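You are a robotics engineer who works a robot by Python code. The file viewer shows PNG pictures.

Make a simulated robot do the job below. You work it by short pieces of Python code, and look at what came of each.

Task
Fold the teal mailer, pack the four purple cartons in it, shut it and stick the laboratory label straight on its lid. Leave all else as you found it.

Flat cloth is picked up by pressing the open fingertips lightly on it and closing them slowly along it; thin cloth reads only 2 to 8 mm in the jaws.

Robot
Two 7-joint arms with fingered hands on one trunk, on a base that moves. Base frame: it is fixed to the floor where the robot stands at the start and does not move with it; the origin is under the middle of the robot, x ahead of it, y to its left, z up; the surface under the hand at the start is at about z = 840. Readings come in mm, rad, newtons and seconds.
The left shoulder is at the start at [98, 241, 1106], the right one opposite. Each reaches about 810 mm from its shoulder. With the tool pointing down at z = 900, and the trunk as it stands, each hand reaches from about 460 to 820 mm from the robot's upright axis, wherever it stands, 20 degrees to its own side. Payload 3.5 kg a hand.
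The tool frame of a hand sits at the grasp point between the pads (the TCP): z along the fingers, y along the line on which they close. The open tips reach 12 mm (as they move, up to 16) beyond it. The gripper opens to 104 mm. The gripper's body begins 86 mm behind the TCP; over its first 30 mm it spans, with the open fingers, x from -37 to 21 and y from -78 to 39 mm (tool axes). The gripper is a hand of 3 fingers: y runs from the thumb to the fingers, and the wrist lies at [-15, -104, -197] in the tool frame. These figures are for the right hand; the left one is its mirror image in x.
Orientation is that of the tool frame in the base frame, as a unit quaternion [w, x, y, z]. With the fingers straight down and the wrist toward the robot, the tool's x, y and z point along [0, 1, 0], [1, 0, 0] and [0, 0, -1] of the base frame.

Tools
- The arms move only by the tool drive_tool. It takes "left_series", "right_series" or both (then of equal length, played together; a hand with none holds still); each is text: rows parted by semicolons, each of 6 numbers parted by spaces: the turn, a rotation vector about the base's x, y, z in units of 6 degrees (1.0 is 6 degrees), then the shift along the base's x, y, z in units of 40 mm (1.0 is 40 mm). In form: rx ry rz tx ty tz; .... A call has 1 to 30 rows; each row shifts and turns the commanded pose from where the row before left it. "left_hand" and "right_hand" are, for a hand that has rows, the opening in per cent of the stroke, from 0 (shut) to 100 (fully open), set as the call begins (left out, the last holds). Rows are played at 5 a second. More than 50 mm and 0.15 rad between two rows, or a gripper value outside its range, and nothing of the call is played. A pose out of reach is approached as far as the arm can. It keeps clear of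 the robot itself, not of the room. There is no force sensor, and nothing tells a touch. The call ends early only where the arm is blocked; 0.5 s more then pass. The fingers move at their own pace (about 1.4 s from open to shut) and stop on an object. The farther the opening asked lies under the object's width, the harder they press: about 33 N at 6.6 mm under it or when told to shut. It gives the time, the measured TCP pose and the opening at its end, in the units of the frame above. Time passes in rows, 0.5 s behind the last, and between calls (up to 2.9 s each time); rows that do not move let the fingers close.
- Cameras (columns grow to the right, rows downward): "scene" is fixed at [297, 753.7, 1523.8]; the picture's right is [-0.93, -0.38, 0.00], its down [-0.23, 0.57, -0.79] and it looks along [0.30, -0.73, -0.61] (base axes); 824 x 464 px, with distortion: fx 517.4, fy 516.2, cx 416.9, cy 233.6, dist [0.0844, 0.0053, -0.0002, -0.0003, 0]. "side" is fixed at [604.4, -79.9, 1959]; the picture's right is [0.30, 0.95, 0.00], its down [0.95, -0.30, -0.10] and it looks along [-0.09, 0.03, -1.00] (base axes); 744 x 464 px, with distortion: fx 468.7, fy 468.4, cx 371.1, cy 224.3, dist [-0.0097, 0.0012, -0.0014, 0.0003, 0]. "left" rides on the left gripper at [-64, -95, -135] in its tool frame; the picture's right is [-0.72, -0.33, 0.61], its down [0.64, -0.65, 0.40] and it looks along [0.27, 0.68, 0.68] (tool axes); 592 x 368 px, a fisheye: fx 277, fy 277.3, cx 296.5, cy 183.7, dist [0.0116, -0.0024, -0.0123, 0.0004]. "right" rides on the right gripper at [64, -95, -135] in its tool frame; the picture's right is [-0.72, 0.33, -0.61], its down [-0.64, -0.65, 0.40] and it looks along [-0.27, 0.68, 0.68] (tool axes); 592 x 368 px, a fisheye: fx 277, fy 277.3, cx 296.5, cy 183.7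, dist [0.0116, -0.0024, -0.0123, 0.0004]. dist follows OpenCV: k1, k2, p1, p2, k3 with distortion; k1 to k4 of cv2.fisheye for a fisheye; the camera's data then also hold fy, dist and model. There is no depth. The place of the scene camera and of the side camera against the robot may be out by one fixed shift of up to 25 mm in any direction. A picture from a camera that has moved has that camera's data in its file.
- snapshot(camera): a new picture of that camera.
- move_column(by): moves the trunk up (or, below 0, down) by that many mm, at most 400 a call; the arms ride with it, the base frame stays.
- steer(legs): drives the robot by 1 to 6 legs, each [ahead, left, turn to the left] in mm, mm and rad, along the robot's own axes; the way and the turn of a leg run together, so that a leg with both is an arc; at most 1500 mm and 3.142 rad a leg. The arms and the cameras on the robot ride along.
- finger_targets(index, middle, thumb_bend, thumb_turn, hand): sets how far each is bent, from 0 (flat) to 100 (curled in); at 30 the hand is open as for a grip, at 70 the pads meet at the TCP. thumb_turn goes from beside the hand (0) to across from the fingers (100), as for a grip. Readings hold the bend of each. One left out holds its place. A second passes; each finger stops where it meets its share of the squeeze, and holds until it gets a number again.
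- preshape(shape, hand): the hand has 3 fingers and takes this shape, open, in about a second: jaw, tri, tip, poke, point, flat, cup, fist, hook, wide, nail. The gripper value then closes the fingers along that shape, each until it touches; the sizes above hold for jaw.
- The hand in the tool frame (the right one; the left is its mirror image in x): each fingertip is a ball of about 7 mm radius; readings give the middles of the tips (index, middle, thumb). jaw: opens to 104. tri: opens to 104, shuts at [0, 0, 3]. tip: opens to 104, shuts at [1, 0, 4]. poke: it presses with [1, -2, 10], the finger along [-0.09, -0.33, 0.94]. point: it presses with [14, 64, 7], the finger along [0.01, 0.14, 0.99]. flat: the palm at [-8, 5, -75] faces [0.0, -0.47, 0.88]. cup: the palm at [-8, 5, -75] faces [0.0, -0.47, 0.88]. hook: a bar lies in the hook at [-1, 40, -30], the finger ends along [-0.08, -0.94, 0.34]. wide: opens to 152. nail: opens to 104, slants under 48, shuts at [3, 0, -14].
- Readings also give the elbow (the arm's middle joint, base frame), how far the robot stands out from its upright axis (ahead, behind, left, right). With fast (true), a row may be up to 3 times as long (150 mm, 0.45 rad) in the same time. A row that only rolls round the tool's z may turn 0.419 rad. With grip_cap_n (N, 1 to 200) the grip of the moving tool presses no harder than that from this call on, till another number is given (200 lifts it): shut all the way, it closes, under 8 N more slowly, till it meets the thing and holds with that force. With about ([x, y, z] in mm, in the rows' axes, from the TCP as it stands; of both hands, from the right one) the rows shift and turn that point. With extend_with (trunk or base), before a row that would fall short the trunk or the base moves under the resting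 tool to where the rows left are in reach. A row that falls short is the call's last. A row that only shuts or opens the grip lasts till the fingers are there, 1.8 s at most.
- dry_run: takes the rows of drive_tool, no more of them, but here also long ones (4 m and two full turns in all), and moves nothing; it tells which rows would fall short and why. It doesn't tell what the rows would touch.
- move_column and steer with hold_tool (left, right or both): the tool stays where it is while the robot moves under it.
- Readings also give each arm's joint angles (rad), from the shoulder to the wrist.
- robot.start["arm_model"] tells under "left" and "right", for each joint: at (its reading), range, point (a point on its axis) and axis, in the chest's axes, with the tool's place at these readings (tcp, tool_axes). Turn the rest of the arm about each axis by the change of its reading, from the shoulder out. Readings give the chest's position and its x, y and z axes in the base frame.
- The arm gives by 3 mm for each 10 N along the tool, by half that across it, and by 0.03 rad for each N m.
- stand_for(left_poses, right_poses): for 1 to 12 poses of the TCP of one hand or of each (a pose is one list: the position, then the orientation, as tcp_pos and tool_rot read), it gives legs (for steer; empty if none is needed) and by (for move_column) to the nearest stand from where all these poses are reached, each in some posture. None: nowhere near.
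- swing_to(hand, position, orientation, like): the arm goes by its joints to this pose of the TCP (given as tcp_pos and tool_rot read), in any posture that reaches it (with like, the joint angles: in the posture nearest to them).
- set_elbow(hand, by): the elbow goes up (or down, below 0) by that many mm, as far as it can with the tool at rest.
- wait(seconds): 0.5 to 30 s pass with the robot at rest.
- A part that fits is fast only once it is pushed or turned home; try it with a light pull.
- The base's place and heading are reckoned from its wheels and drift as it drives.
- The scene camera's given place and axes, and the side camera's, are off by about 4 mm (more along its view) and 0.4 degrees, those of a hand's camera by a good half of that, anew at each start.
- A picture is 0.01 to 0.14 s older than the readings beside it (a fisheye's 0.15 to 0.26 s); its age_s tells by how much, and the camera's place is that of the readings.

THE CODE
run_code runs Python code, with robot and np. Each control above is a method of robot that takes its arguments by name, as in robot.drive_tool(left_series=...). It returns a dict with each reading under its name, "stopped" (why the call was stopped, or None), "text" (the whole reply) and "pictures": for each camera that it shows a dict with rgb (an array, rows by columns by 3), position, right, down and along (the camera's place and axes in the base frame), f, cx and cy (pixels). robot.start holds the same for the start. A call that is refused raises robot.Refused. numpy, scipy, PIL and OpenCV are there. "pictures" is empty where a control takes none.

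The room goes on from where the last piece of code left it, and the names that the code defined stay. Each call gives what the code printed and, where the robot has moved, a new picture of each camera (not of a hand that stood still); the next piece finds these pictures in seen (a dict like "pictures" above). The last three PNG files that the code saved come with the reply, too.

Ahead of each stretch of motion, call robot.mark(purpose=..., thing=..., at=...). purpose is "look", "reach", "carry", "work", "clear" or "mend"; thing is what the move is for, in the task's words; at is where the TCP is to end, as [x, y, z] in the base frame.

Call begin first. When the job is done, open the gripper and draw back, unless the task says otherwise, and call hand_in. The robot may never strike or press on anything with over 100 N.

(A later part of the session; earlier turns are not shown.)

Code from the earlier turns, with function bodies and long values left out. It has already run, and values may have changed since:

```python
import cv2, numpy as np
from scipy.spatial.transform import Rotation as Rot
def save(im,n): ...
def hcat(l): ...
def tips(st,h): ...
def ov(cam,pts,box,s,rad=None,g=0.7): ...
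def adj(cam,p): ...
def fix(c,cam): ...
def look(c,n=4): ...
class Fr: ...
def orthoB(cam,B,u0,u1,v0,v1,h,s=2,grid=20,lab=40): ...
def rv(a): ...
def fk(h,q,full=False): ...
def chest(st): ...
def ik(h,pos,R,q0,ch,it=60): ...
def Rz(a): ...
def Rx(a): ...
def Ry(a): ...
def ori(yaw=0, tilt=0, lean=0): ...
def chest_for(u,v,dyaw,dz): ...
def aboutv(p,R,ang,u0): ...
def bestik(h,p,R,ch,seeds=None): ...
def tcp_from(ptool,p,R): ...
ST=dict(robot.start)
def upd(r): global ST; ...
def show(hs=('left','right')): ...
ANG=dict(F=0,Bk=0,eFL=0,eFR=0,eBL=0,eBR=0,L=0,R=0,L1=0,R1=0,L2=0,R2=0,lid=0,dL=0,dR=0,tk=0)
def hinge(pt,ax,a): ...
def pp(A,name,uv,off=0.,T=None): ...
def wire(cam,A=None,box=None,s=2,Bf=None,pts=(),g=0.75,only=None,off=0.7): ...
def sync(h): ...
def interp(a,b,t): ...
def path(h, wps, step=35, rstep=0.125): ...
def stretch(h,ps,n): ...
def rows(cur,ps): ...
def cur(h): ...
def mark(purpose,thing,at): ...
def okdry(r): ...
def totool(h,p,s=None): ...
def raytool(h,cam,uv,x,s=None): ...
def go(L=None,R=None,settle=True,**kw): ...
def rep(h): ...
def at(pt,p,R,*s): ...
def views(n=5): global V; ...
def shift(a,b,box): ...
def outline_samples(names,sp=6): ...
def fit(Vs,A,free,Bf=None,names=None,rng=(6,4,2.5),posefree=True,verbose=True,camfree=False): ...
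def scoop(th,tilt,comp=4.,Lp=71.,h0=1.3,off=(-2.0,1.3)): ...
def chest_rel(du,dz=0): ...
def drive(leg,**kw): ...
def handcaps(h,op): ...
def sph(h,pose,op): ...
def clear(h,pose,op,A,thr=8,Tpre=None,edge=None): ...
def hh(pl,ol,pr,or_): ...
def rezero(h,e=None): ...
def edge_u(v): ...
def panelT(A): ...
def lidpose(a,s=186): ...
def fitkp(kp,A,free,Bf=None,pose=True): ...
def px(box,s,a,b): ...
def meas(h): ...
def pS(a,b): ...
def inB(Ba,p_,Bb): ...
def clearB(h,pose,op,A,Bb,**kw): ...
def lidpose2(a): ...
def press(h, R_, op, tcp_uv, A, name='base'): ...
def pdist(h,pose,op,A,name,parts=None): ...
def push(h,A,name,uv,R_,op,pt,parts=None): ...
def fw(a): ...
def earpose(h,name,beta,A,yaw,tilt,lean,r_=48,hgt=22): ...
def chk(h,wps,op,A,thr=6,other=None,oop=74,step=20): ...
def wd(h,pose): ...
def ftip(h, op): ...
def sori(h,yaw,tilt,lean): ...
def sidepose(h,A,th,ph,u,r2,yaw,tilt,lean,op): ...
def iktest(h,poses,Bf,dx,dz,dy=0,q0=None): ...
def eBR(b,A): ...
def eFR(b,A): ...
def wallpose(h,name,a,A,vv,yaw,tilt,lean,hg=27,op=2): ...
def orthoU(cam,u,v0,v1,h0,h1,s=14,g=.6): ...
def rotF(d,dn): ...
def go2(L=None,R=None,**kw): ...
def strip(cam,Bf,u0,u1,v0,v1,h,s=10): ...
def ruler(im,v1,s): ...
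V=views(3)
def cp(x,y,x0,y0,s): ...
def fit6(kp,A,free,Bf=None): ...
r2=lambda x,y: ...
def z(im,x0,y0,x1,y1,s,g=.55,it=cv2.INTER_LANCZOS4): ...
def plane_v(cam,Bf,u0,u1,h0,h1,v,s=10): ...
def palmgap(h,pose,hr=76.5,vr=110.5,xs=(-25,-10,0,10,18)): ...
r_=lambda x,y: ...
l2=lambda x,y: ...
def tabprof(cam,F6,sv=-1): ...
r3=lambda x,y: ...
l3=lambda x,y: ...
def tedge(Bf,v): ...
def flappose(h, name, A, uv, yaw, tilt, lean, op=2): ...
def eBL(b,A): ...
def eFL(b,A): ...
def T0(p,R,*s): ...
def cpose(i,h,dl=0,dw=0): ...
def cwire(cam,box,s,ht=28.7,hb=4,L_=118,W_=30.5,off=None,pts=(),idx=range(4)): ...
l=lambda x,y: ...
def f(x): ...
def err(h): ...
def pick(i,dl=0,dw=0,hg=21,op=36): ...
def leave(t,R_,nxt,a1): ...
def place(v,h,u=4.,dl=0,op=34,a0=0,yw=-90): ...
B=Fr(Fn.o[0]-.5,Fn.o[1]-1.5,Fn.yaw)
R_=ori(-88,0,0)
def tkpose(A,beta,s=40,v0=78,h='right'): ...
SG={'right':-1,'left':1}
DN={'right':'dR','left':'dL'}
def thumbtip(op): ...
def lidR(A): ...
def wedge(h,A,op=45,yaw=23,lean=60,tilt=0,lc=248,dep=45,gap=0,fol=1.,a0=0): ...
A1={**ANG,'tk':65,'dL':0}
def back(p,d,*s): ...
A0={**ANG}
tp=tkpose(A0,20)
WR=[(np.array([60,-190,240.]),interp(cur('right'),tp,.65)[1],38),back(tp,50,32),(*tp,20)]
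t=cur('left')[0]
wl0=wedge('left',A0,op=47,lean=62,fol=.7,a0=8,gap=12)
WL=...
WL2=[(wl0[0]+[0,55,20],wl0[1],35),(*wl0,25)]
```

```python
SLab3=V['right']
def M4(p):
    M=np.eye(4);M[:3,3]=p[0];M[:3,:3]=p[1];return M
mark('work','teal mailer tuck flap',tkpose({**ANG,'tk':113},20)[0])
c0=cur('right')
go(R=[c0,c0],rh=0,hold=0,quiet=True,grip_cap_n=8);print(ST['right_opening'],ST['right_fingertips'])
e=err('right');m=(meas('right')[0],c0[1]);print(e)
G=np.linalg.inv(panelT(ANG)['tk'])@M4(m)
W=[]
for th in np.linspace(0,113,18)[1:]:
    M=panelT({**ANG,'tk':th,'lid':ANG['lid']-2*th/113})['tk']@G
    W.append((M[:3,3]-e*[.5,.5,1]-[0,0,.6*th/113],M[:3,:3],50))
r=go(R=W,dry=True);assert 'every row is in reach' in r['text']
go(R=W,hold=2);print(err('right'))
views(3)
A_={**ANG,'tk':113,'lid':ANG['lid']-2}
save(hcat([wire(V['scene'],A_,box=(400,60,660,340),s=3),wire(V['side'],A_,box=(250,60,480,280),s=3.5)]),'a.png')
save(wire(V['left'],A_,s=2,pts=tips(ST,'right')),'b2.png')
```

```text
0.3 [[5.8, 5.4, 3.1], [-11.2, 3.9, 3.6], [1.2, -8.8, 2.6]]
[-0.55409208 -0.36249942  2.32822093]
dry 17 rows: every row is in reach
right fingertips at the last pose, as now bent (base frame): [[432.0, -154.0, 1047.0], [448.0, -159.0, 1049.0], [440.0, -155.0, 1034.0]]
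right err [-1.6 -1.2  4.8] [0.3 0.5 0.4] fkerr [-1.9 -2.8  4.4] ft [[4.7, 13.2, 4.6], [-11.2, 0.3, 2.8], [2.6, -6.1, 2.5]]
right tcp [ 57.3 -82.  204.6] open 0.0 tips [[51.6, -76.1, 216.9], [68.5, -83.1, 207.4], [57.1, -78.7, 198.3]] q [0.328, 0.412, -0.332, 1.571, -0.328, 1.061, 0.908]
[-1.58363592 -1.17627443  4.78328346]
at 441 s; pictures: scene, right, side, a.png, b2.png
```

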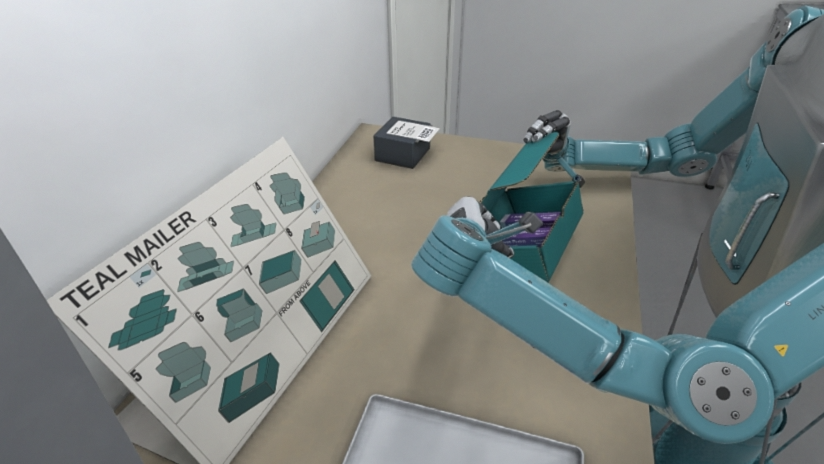

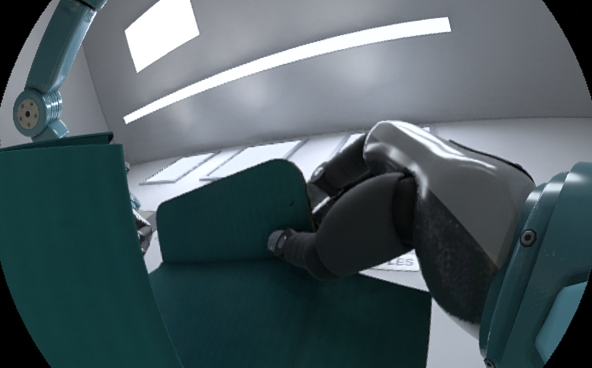

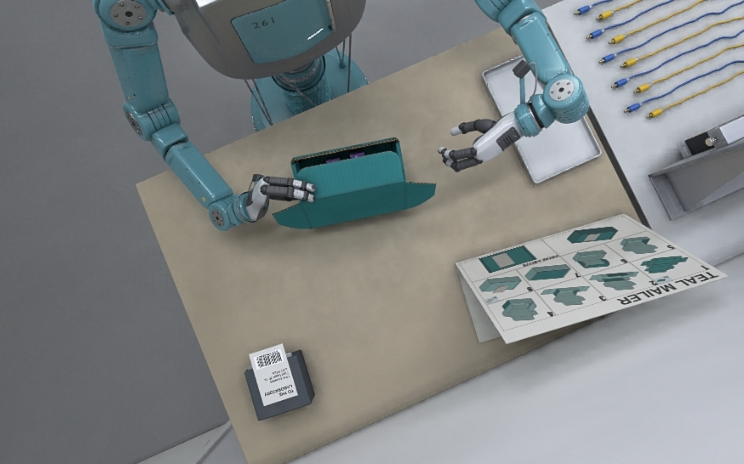

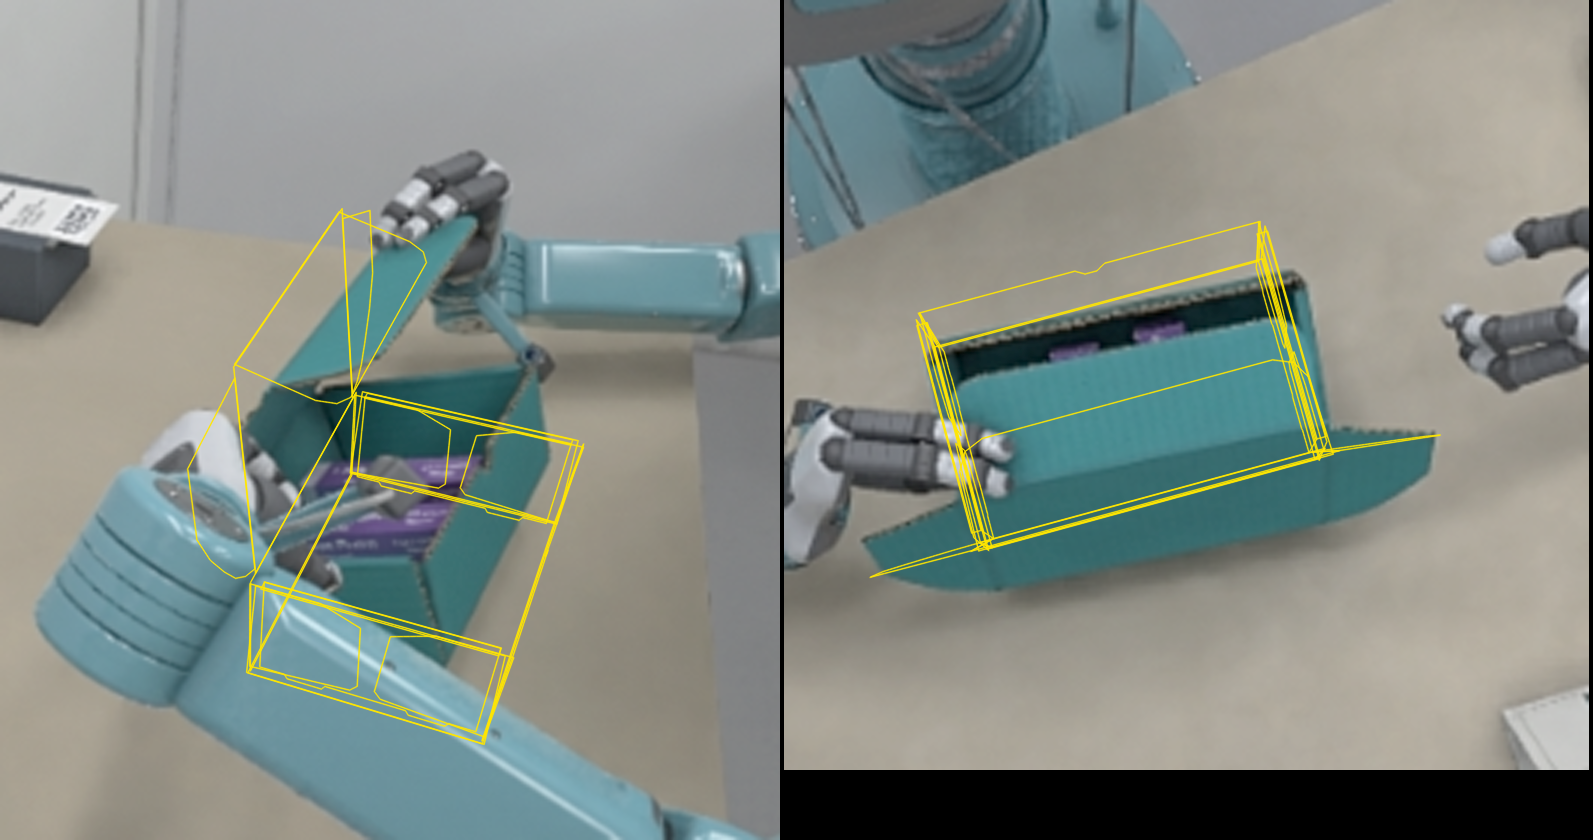

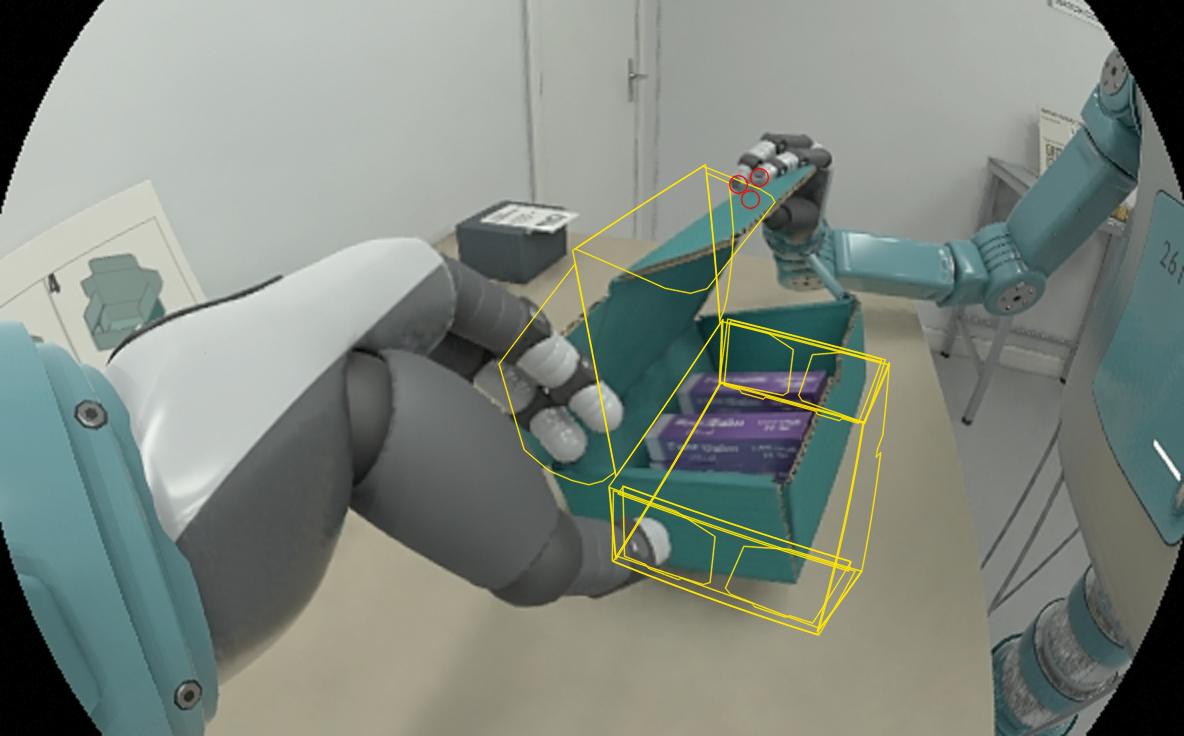

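```python
save(hcat([z(V['scene']['rgb'],420,90,640,320,4,.7),z(V['left']['rgb'],250,50,460,320,3.4,.7)]),'a.png')
```

```text
at 441 s; pictures: a.png
```

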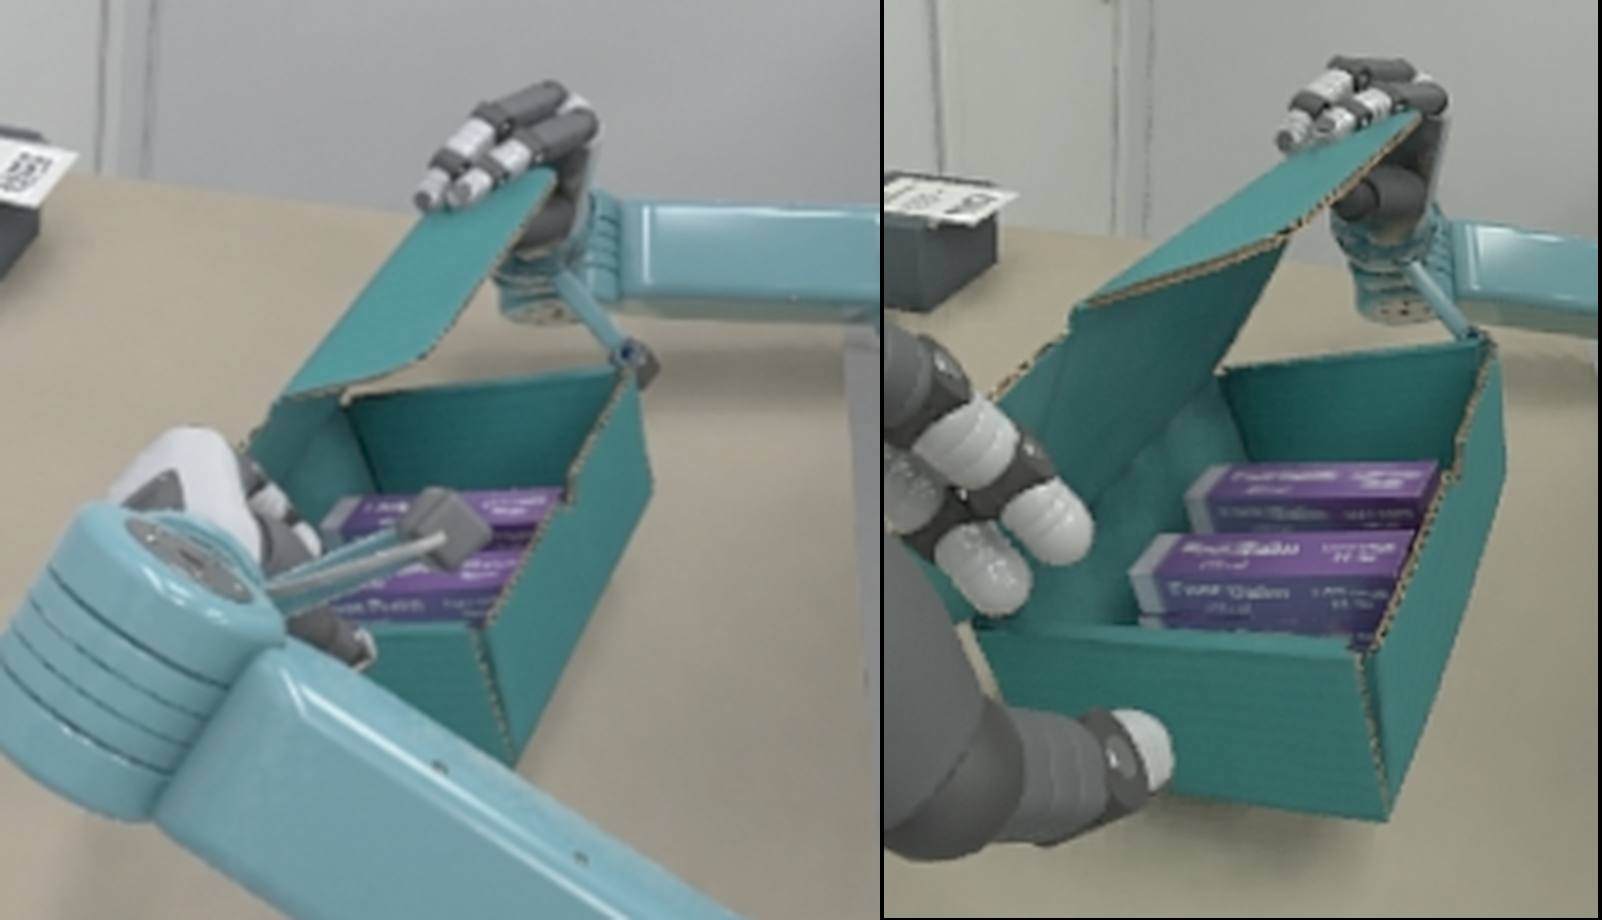

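```python
kp=[('scene','F',(-143.5,-114.5),-1,(577.6,182.1)),('scene','F',(-72.5,-114.5),-2,(582.9,211.4)),('scene','F',(-143.5,114.5),-1,(539.1,246.4)),('scene','tk',(286,101.5),-1,(491.6,188.1)),
('left','F',(-143.5,114.5),-1,(392,242.3)),('left','F',(-72.5,114.5),-2,(397.9,290.8)),('left','F',(-143.5,-114.5),-1,(428.5,151.1)),('left','F',(-72.5,-114.5),-2,(432.9,190.8)),('left','tk',(286,101.5),-1,(308.8,139.4)),
('side','F',(-143.5,114.5),-1,(396.5,137.9)),('side','dL',(257,167.5),-1,(436.2,184.2)),('side','dR',(257,-167.5),-1,(272.5,213.6)),('side','tk',(286,101.5),-1,(403.4,181.9)),('side','lid',(143.5,105.5),-1,(404.2,209)),('side','lid',(143.5,-105.5),-1,(311.4,228.5)),
('side','tk',(349,90),-1,(396,151)),('scene','tk',(349,-90),-1,(558,133)),('left','tk',(349,-90),-1,(407,83.5))]
Bt,At=fit6(kp,{**ANG,'lid':45,'tk':50},['lid','tk','Bk','F','dL','dR'])
for v in(-117,117): print(B.l(Bt.w([72.5,v,0])).round(1),B.l(Bt.w([-72.5,v,0])).round(1))
save(hcat([wire(V['scene'],At,box=(400,60,660,340),s=3,Bf=Bt),wire(V['side'],At,box=(250,60,480,280),s=3.5,Bf=Bt)]),'a.png')
save(hcat([wire(V['left'],At,s=2,Bf=Bt,box=(200,0,592,368)),wire(V['right'],At,s=2,Bf=Bt,box=(0,100,500,368),g=.5)]),'b2.png')
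Tt=np.linalg.inv(panelT(At)['tk']);print([(Tt@[*Bt.l(p),1])[:3].round(1) for p in tips(ST,'right')])
```

```text
d [15.9  5.1 28.8] rot [ 1.15 23.25 -3.95] {'lid': 44.3, 'tk': 44.2, 'Bk': 85.7, 'F': 85.6, 'dL': -7.2, 'dR': -0.8} [-1.5  0.2 -2.9  0.   0.   0. ]
[[-0.3, 0.3], [-0.2, 2.2], [1.1, 0.3], [-2.7, 0.3], [0.1, -0.1], [0.2, -0.1], [0.1, -0.1], [-0.1, -1.5], [-1.6, 0.2], [0.4, 1.3], [-0.7, 0.1], [-0.3, 0.0], [-0.4, -1.5], [0.4, 0.4], [0.9, -0.7], [-3.7, -0.4], [0.6, -0.4], [0.4, -0.2]]
[  74.  -116.2   -0.6] [ -58.9 -107.1   56.7]
[ 90.6 117.2   0.8] [-42.3 126.3  58.1]
[array([309.3, -77.4,  -3.3]), array([289.6, -83.2,  -3.4]), array([295.4, -79.7,  10.2])]
at 441 s; pictures: a.png, b2.png
```

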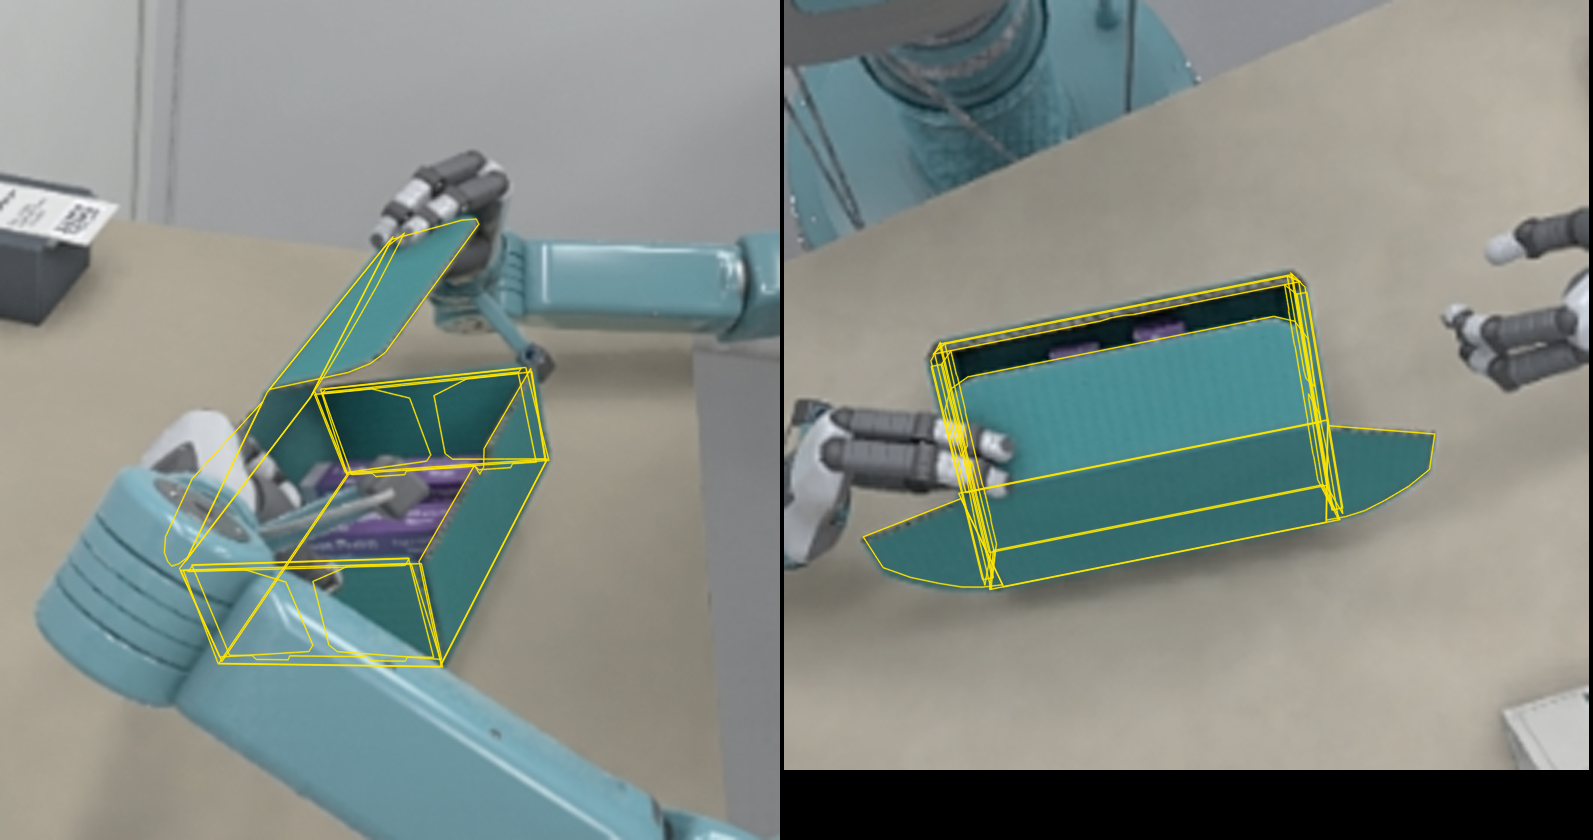

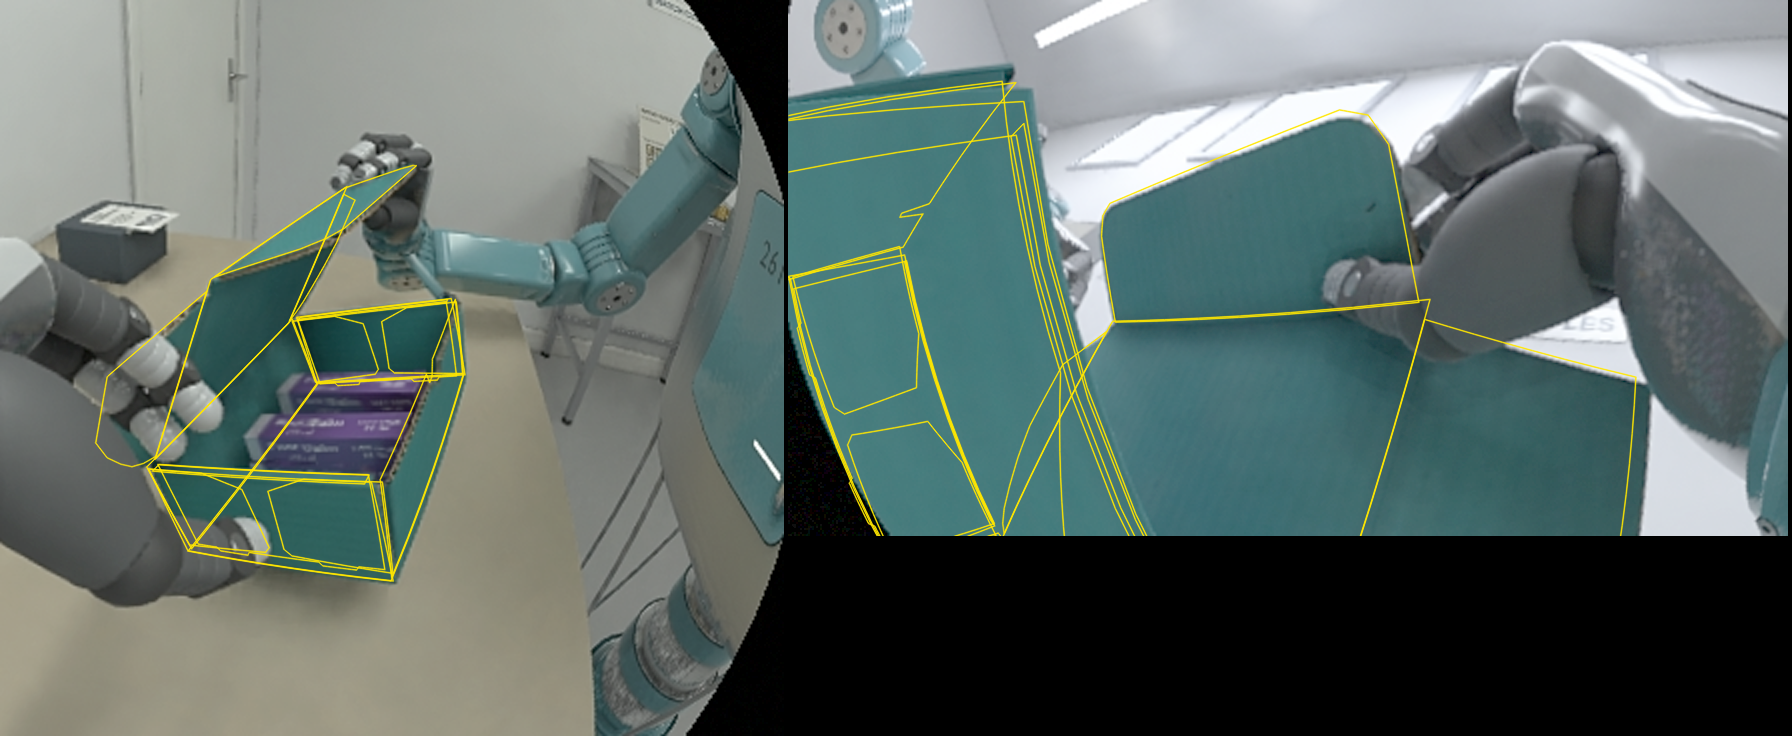

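```python
def rockF(psi):
    e0=Bt.w([72.5,0,0]);yw=Bt.yaw
    a=B.l(Bt.w([72.5,117,0]))-B.l(Bt.w([72.5,-117,0]));yw=B.yaw+np.degrees(np.arctan2(-a[0],a[1]))
    F_=Fr(0,0,yw);R0=F_.R.copy();F_.R=R0@Ry(psi);F_.o=np.array([e0[0],e0[1],B.o[2]])-F_.R@[72.5,0,0];return F_
def Ppt(t):
    psi=23.25*(1-t);l=44.3+(21-44.3)*t;ab=85.7-90+44.3-23.25+44.2
    a={**At,'lid':l,'tk':ab-(85.7-90+l-psi)}
    return B.l(rockF(psi).w(pp(a,'tk',(297,-80),2))),a
print([ (Ppt(t)[0]-Ppt(0)[0]).round(1) for t in (.25,.5,.75,1)],Ppt(0)[0],Ppt(1)[1]['tk'])
c0=cur('right');n=7
W=[(c0[0]+Ppt(t)[0]-Ppt(0)[0]+[0,0,1.5*t],c0[1],50) for t in np.sin(np.linspace(0,np.pi/2,n+1)[1:])]
mark('mend','teal mailer',W[-1][0])
go(R=W,hold=1)
views(3)
B1=rockF(0);A_=Ppt(1)[1]
save(hcat([wire(V['scene'],A_,box=(400,60,660,340),s=3,Bf=B1),wire(V['side'],A_,box=(250,60,480,280),s=3.5,Bf=B1)]),'a.png')
save(hcat([wire(V['left'],A_,s=2,Bf=B1,box=(200,0,592,368)),wire(V['right'],A_,s=2,Bf=B1,box=(0,100,500,368),g=.5)]),'b2.png')
```

```text
[array([-6.7,  0.5,  3.1]), array([-13.6,   1. ,   5.5]), array([-20.8,   1.5,   7.1]), array([-28.1,   2. ,   8.1])] [ 58.70486418 -78.01724016 204.84001853] 44.25
right err [ 1.2 -0.7  3.3] [0.2 0.4 0.3] fkerr [ 0.8 -2.   0.9] ft [[5.6, 8.7, 5.4], [-10.9, 0.1, 3.2], [1.1, -9.5, 3.2]]
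right tcp [ 32.  -79.5 212.7] open 0.0 tips [[26.7, -72.6, 220.5], [43.0, -80.2, 215.3], [34.1, -76.1, 203.5]] q [0.246, 0.433, -0.325, 1.705, -0.328, 0.998, 0.897]
at 442 s; pictures: scene, right, side, a.png, b2.png
```

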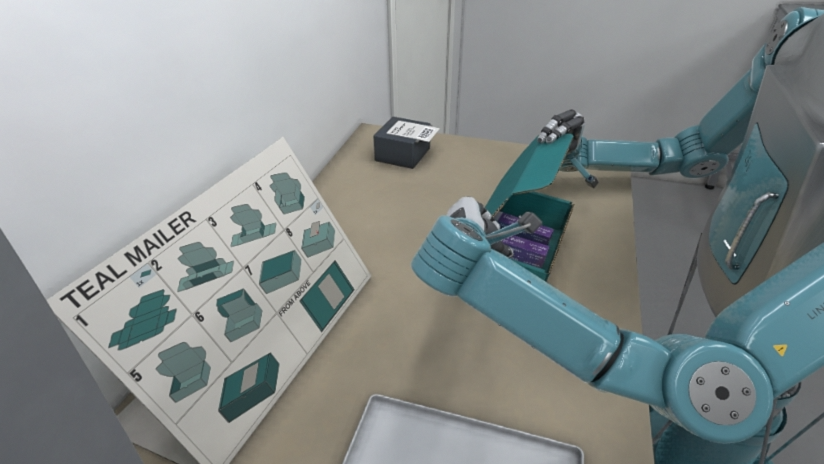

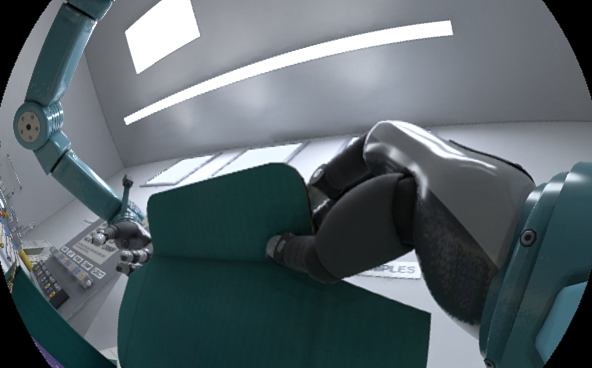

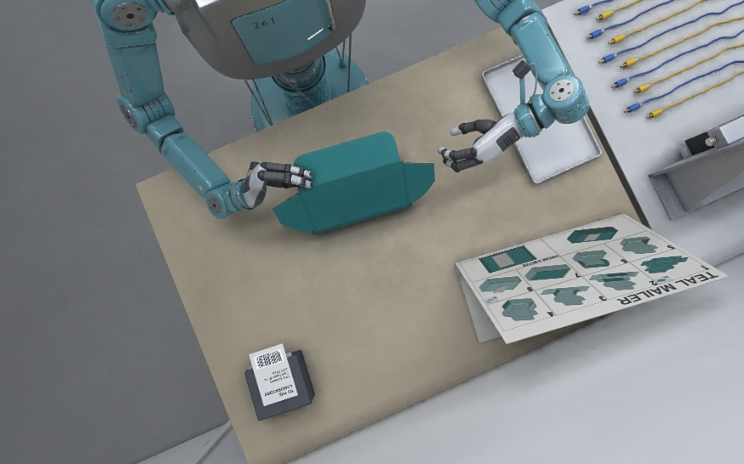

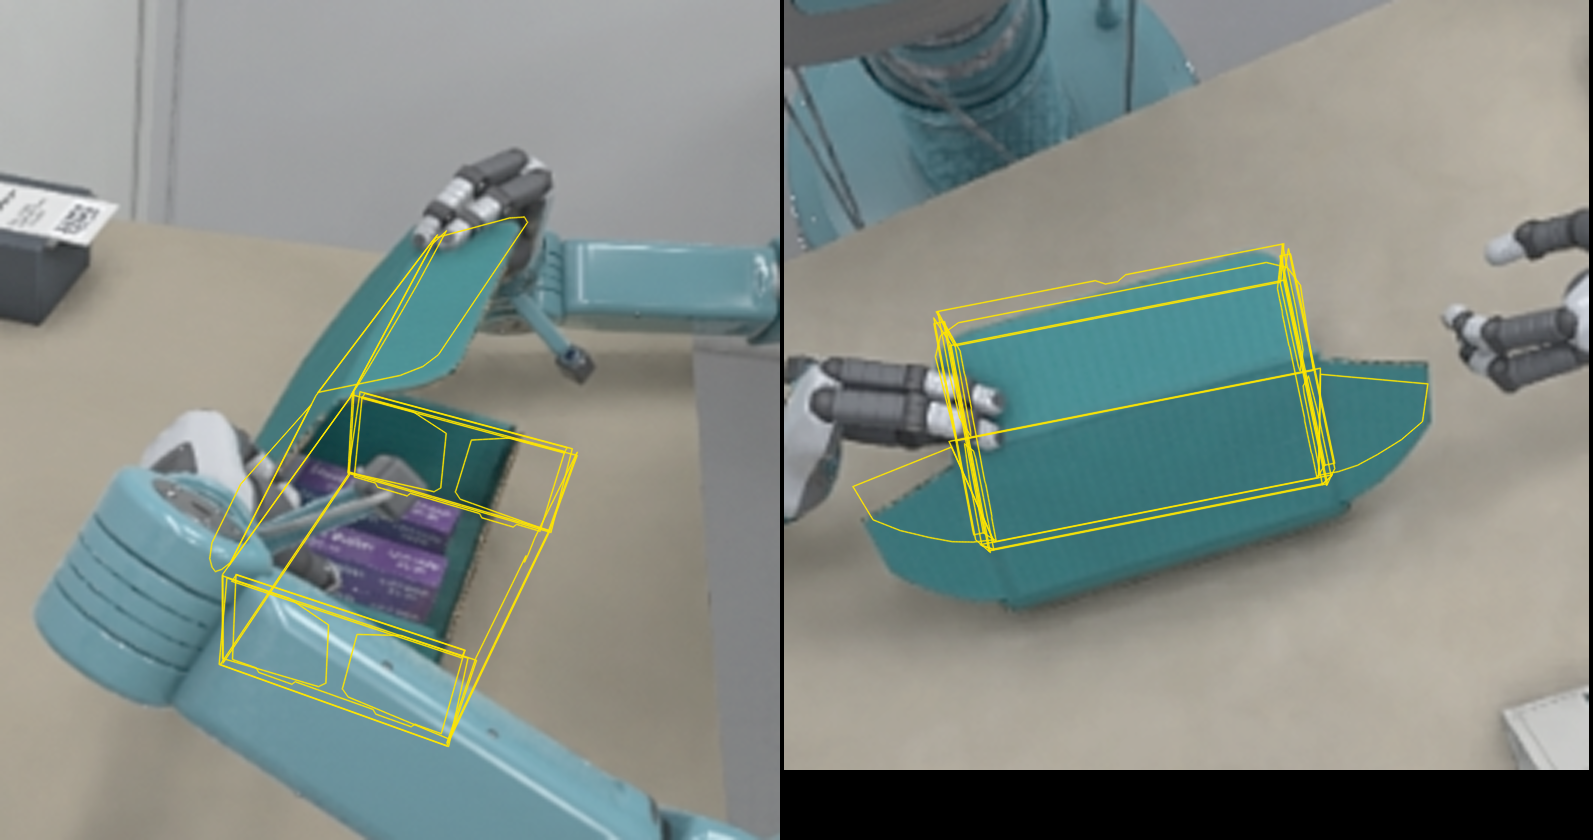

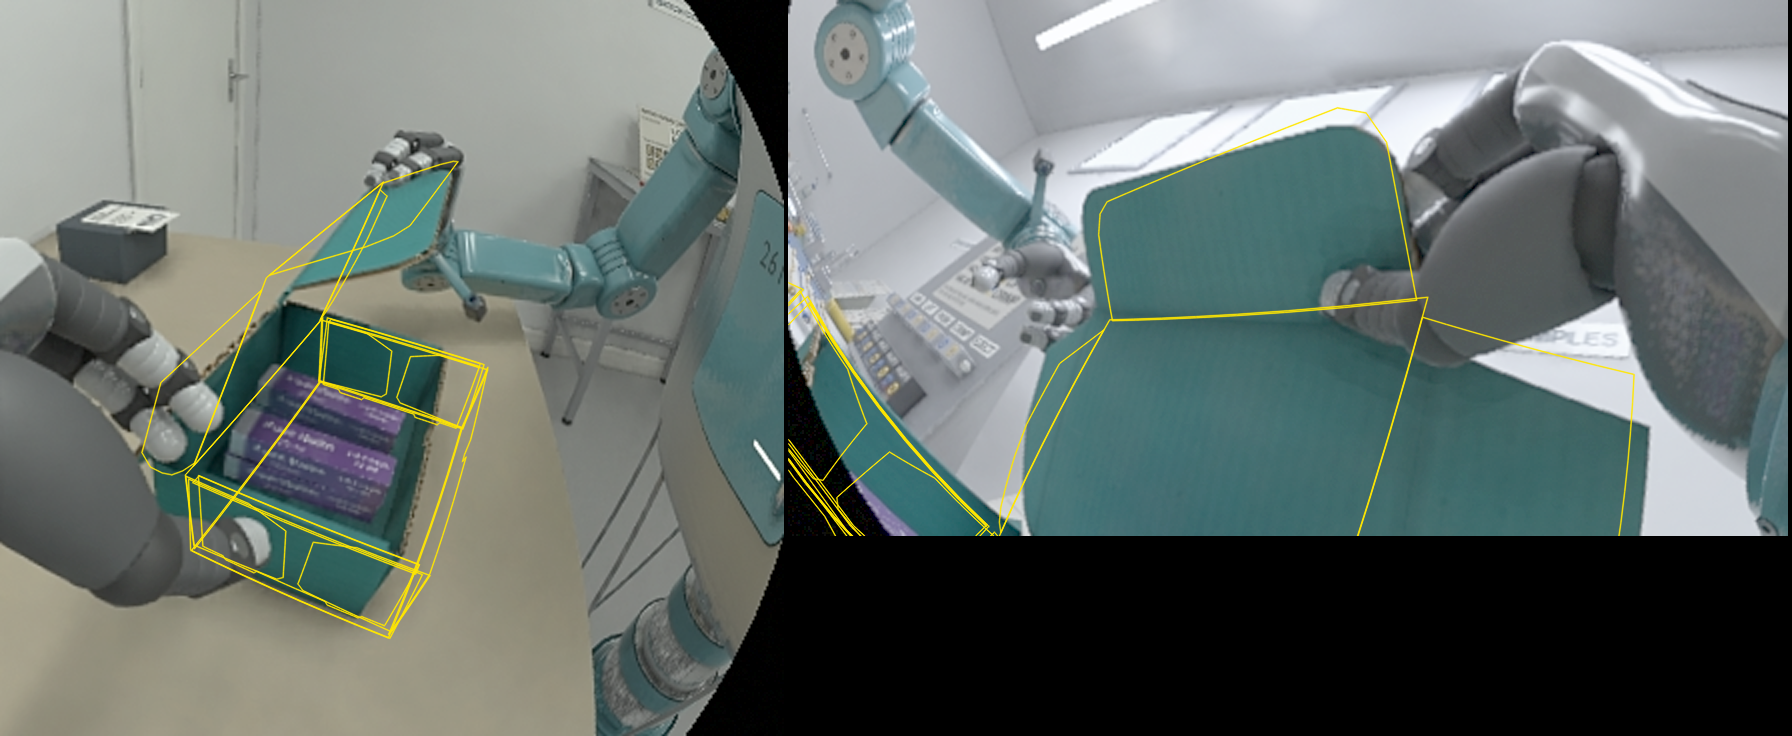

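```python
kp=[('side','dL',(257,167.5),-1,(433.4,163.6)),('side','dR',(257,-167.5),-1,(271.9,207.9)),('side','dR',(210,-167.5),-1,(278.8,222.2)),('side','dL',(210,167.5),-1,(434.5,179.9)),('side','lid',(284,105.5),-1,(402.8,161.6)),
('left','F',(-72.5,114.5),-2,(380.2,307.2)),('left','F',(-143.5,114.5),-1,(401.2,272.2)),('left','F',(-143.5,-114.5),-1,(421.7,173.2)),('left','tk',(286,101.5),-1,(345.2,145.2)),('left','Bk',(143.5,-109),0,(342.2,152.2)),
('scene','F',(-143.5,-114.5),-1,(571.7,201.7)),('right','dR',(257,-167.5),0,(430.2,313.7)),('right','tk',(286,101.5),0,(153.7,255.7)),('right','tk',(349,-90),0,(286,165)),('left','tk',(349,90),-1,(417,126))]
Bt,At=fit6(kp,{**At,'lid':40,'tk':44},['lid','tk','dL','dR'])
for v in(-117,117): print(B.l(Bt.w([72.5,v,0])).round(1),B.l(Bt.w([-72.5,v,0])).round(1))
save(hcat([wire(V['scene'],At,box=(400,60,660,340),s=3,Bf=Bt),wire(V['side'],At,box=(250,60,480,280),s=3.5,Bf=Bt)]),'a.png')
save(hcat([wire(V['left'],At,s=2,Bf=Bt,box=(200,0,592,368)),wire(V['right'],At,s=2,Bf=Bt,box=(0,100,500,368),g=.5)]),'b2.png')
Tt=np.linalg.inv(panelT(At)['tk']);print([(Tt@[*Bt.l(p),1])[:3].round(1) for p in tips(ST,'right')])
```

```text
d [46.2  1.9  6.1] rot [-0.52 -3.17  1.13] {'lid': 32.8, 'tk': 34.0, 'dL': -5.9, 'dR': 0.8} [-1.8  0.2 -0.2  0.3 -2.3 -0.1]
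[[-0.3, 0.6], [0.3, 0.3], [0.4, -0.2], [-0.7, -0.3], [-1.0, -0.3], [0.5, -1.9], [-0.4, 2.7], [1.2, 0.1], [0.6, -0.4], [-3.9, -2.0], [0.5, 0.0], [-0.8, 0.5], [0.5, 0.1], [0.2, -1.0], [-1.7, 0.5]]
[ 120.9 -113.7   11.2] [ -23.9 -116.6    3.2]
[116.3 120.3   9. ] [-28.4 117.4   1. ]
[array([310.5, -76.1,  -3.7]), array([293.7, -83.9,  -5.6]), array([296.8, -79.6,   8.8])]
at 442 s; pictures: a.png, b2.png
```

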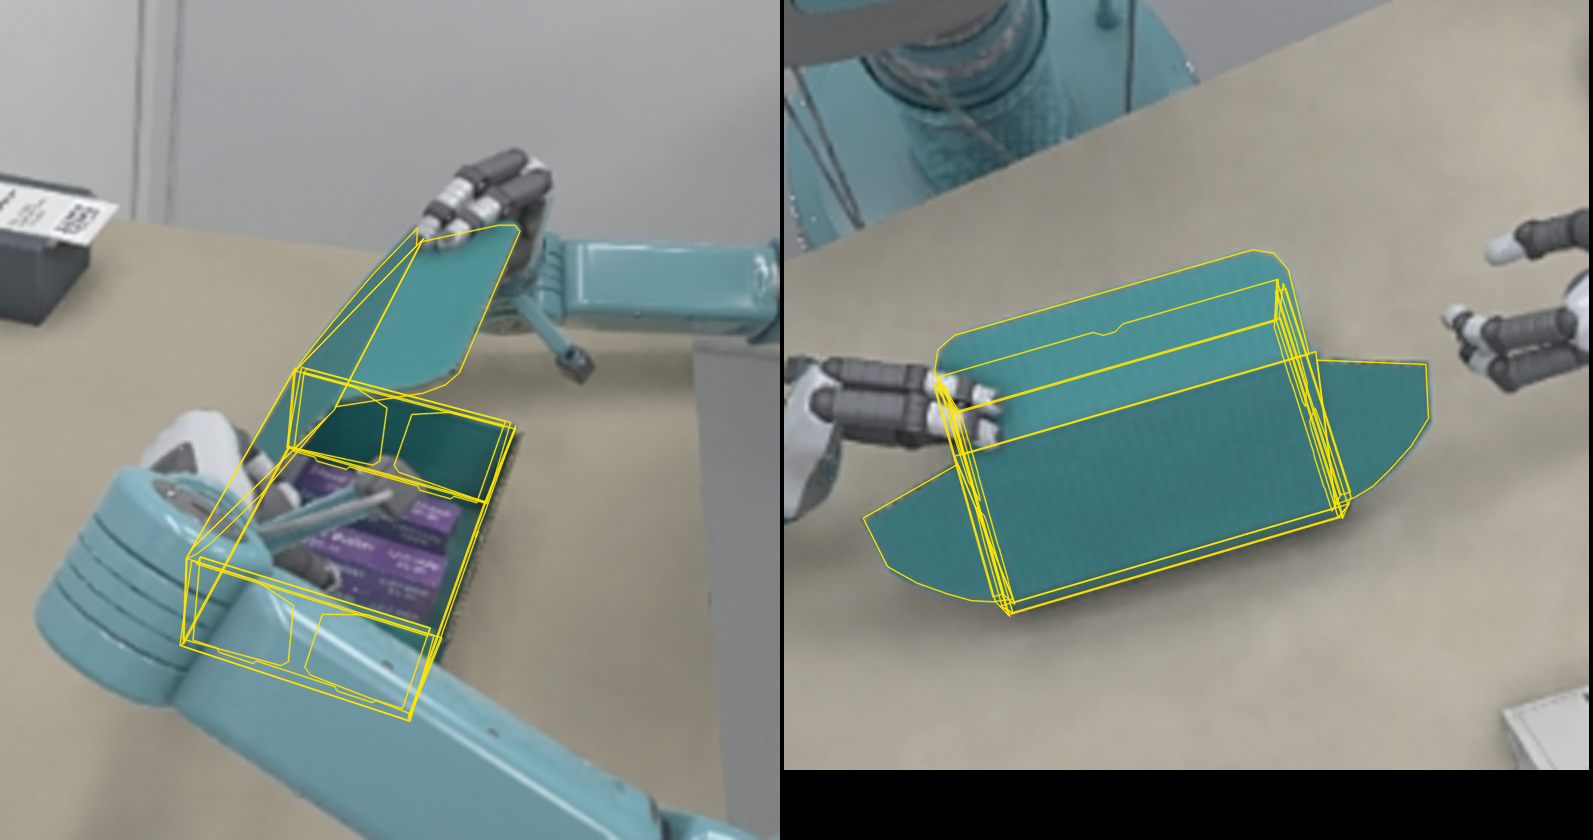

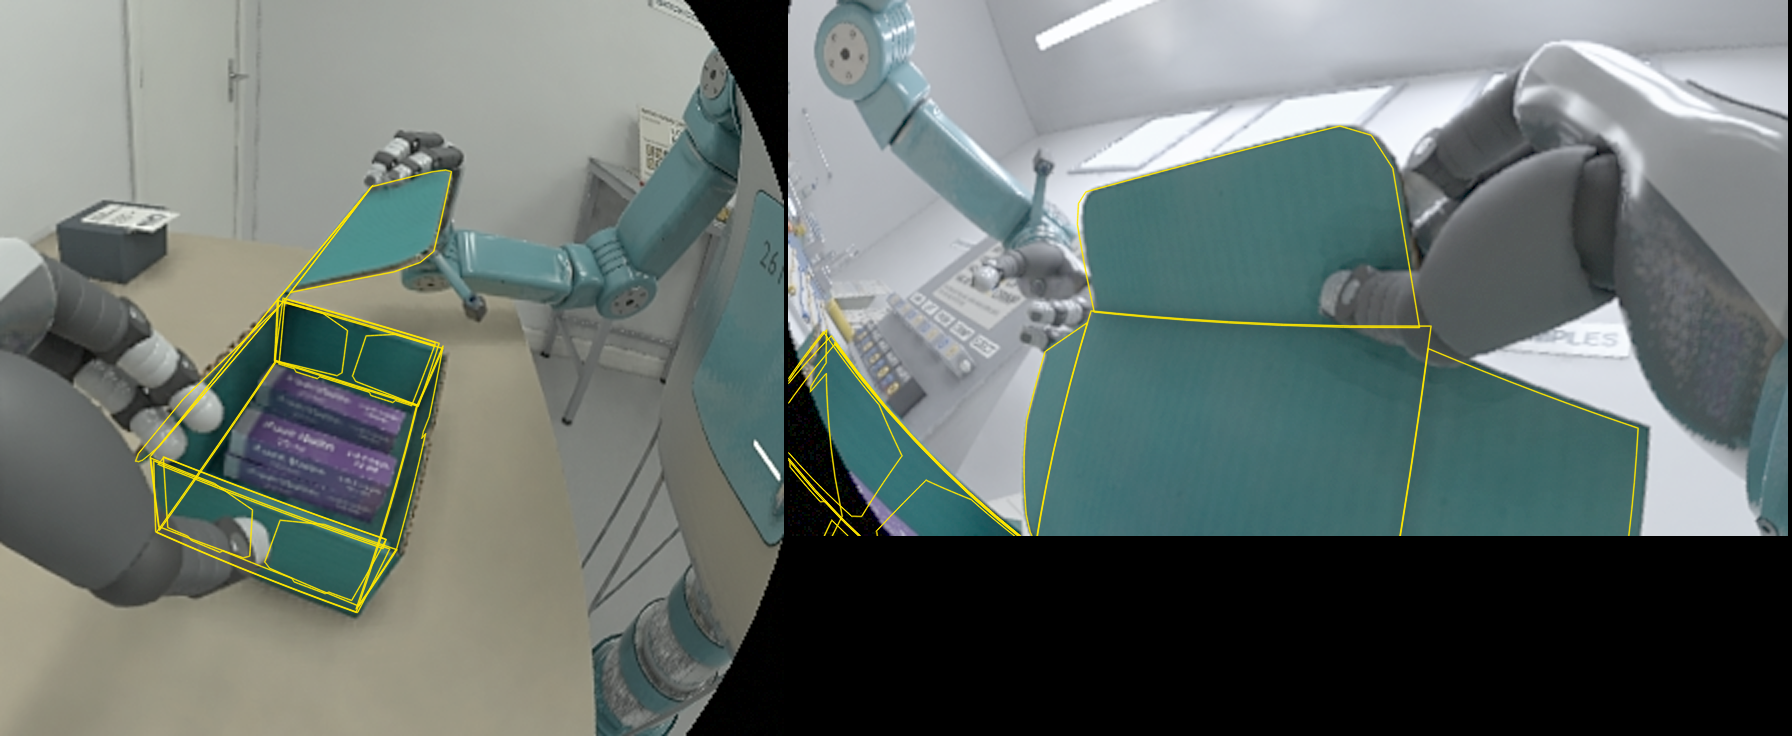

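```python
a=Bt.w([-72.5,117,0])-Bt.w([-72.5,-117,0]);yw=np.degrees(np.arctan2(-a[0],a[1]));f0=Bt.w([-72.5,0,0])
o=f0+Rz(yw)@[72.5,0,0];Bold=B;B=Fr(o[0],o[1],yw);print(Bold.l(B.o),B.yaw,B.o)
A2={**ANG,'lid':26,'tk':25,'dL':-6,'dR':0}
c0=cur('right');e=err('right');tp=tkpose(A2,20,s=12,v0=79);print(c0[0],e,tp[0],np.degrees(Rot.from_matrix(tp[1]@c0[1].T).as_rotvec()))
tq=tkpose(A2,20,s=50,v0=78)
tp_=(tp[0]-[0,0,3.0],tp[1])
print(clear('right',tp_,0,A2,10),clear('right',tp_,34,A2,10),clear('right',tq,34,A2,10))
r=go(R=[(*tp_,6),(*tq,20)],dry=True)
```

```text
[46.35235835  1.82582808  0.        ] -1.21405036714648 [428.25091804 -73.83532932 840.        ]
[-17.13080705 -80.2905747  209.37537383] [ 1.19294135 -0.72996862  3.32462617] [ 15.38994459 -81.60488389 216.25134349] [ 0.55045033 56.53633258  1.02361977]
{'lid': ('m', -2.5, 'out'), 'tk': ('m', -2.9, 'out')} {} {}
dry 11 rows: every row is in reach
right fingertips at the last pose, as now bent (base frame): [[419.0, -150.0, 1094.0], [423.0, -157.0, 1078.0], [408.0, -153.0, 1079.0]]
at 442 s; pictures: scene, side
```

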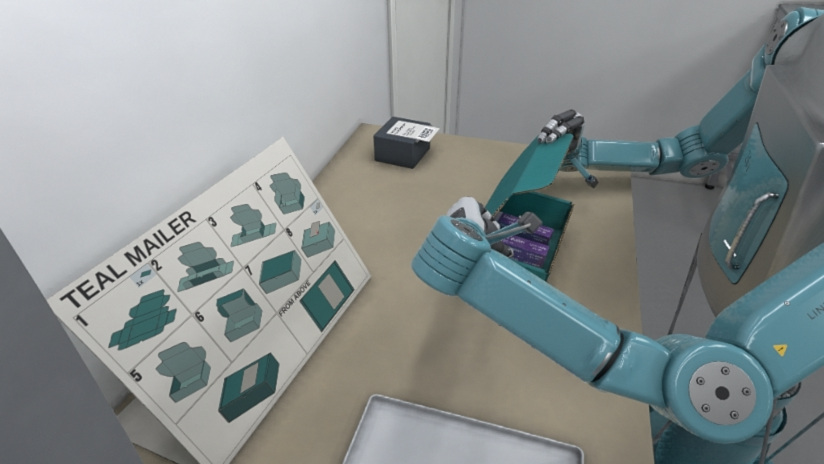

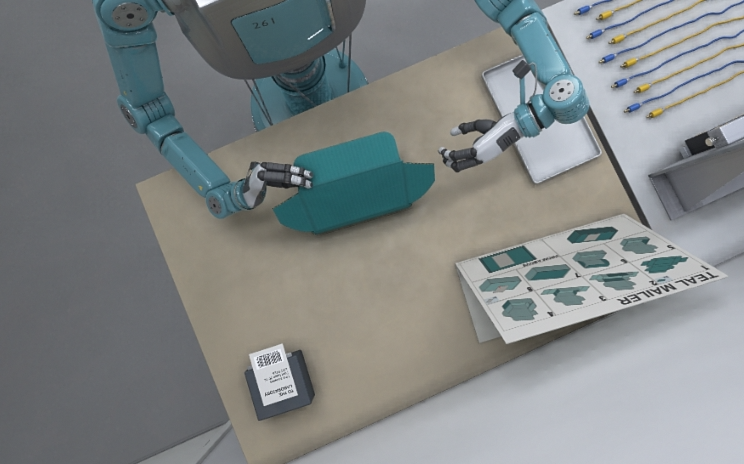

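```python
tp_=(tp[0]-[0,0,4.5],tp[1])
mark('mend','teal mailer',tp_[0])
go(R=[(*tp_,6)],hold=0,quiet=True)
mark('reach','teal mailer tuck flap',tq[0])
go(R=[tp_,tp_,(tq[0]-[0,0,2.5],tq[1],14)],rh=36,hold=1)
views(3)
save(hcat([wire(V['scene'],A2,box=(400,60,660,340),s=3),wire(V['side'],A2,box=(250,60,480,280),s=3.5)]),'a.png')
save(hcat([wire(V['left'],A2,s=2,box=(200,0,592,368)),wire(V['right'],A2,s=2,box=(0,100,500,368),g=.6)]),'b2.png')
```

```text
right err [ 0.2 -2.7  2.5] [ 0.3  0.1 -0.4] fkerr [ 0.2 -2.8  3.8] ft [[5.7, 25.2, 4.4], [-11.3, 26.1, 4.1], [-1.1, -26.9, 2.5]]
right tcp [-12.  -83.3 242.4] open 36.6 tips [[2.6, -77.5, 263.3], [14.7, -83.6, 253.0], [-29.2, -81.1, 221.6]] q [0.201, 0.773, -0.428, 2.255, -0.005, -0.042, 1.497]
at 447 s; pictures: scene, right, side, a.png, b2.png
```

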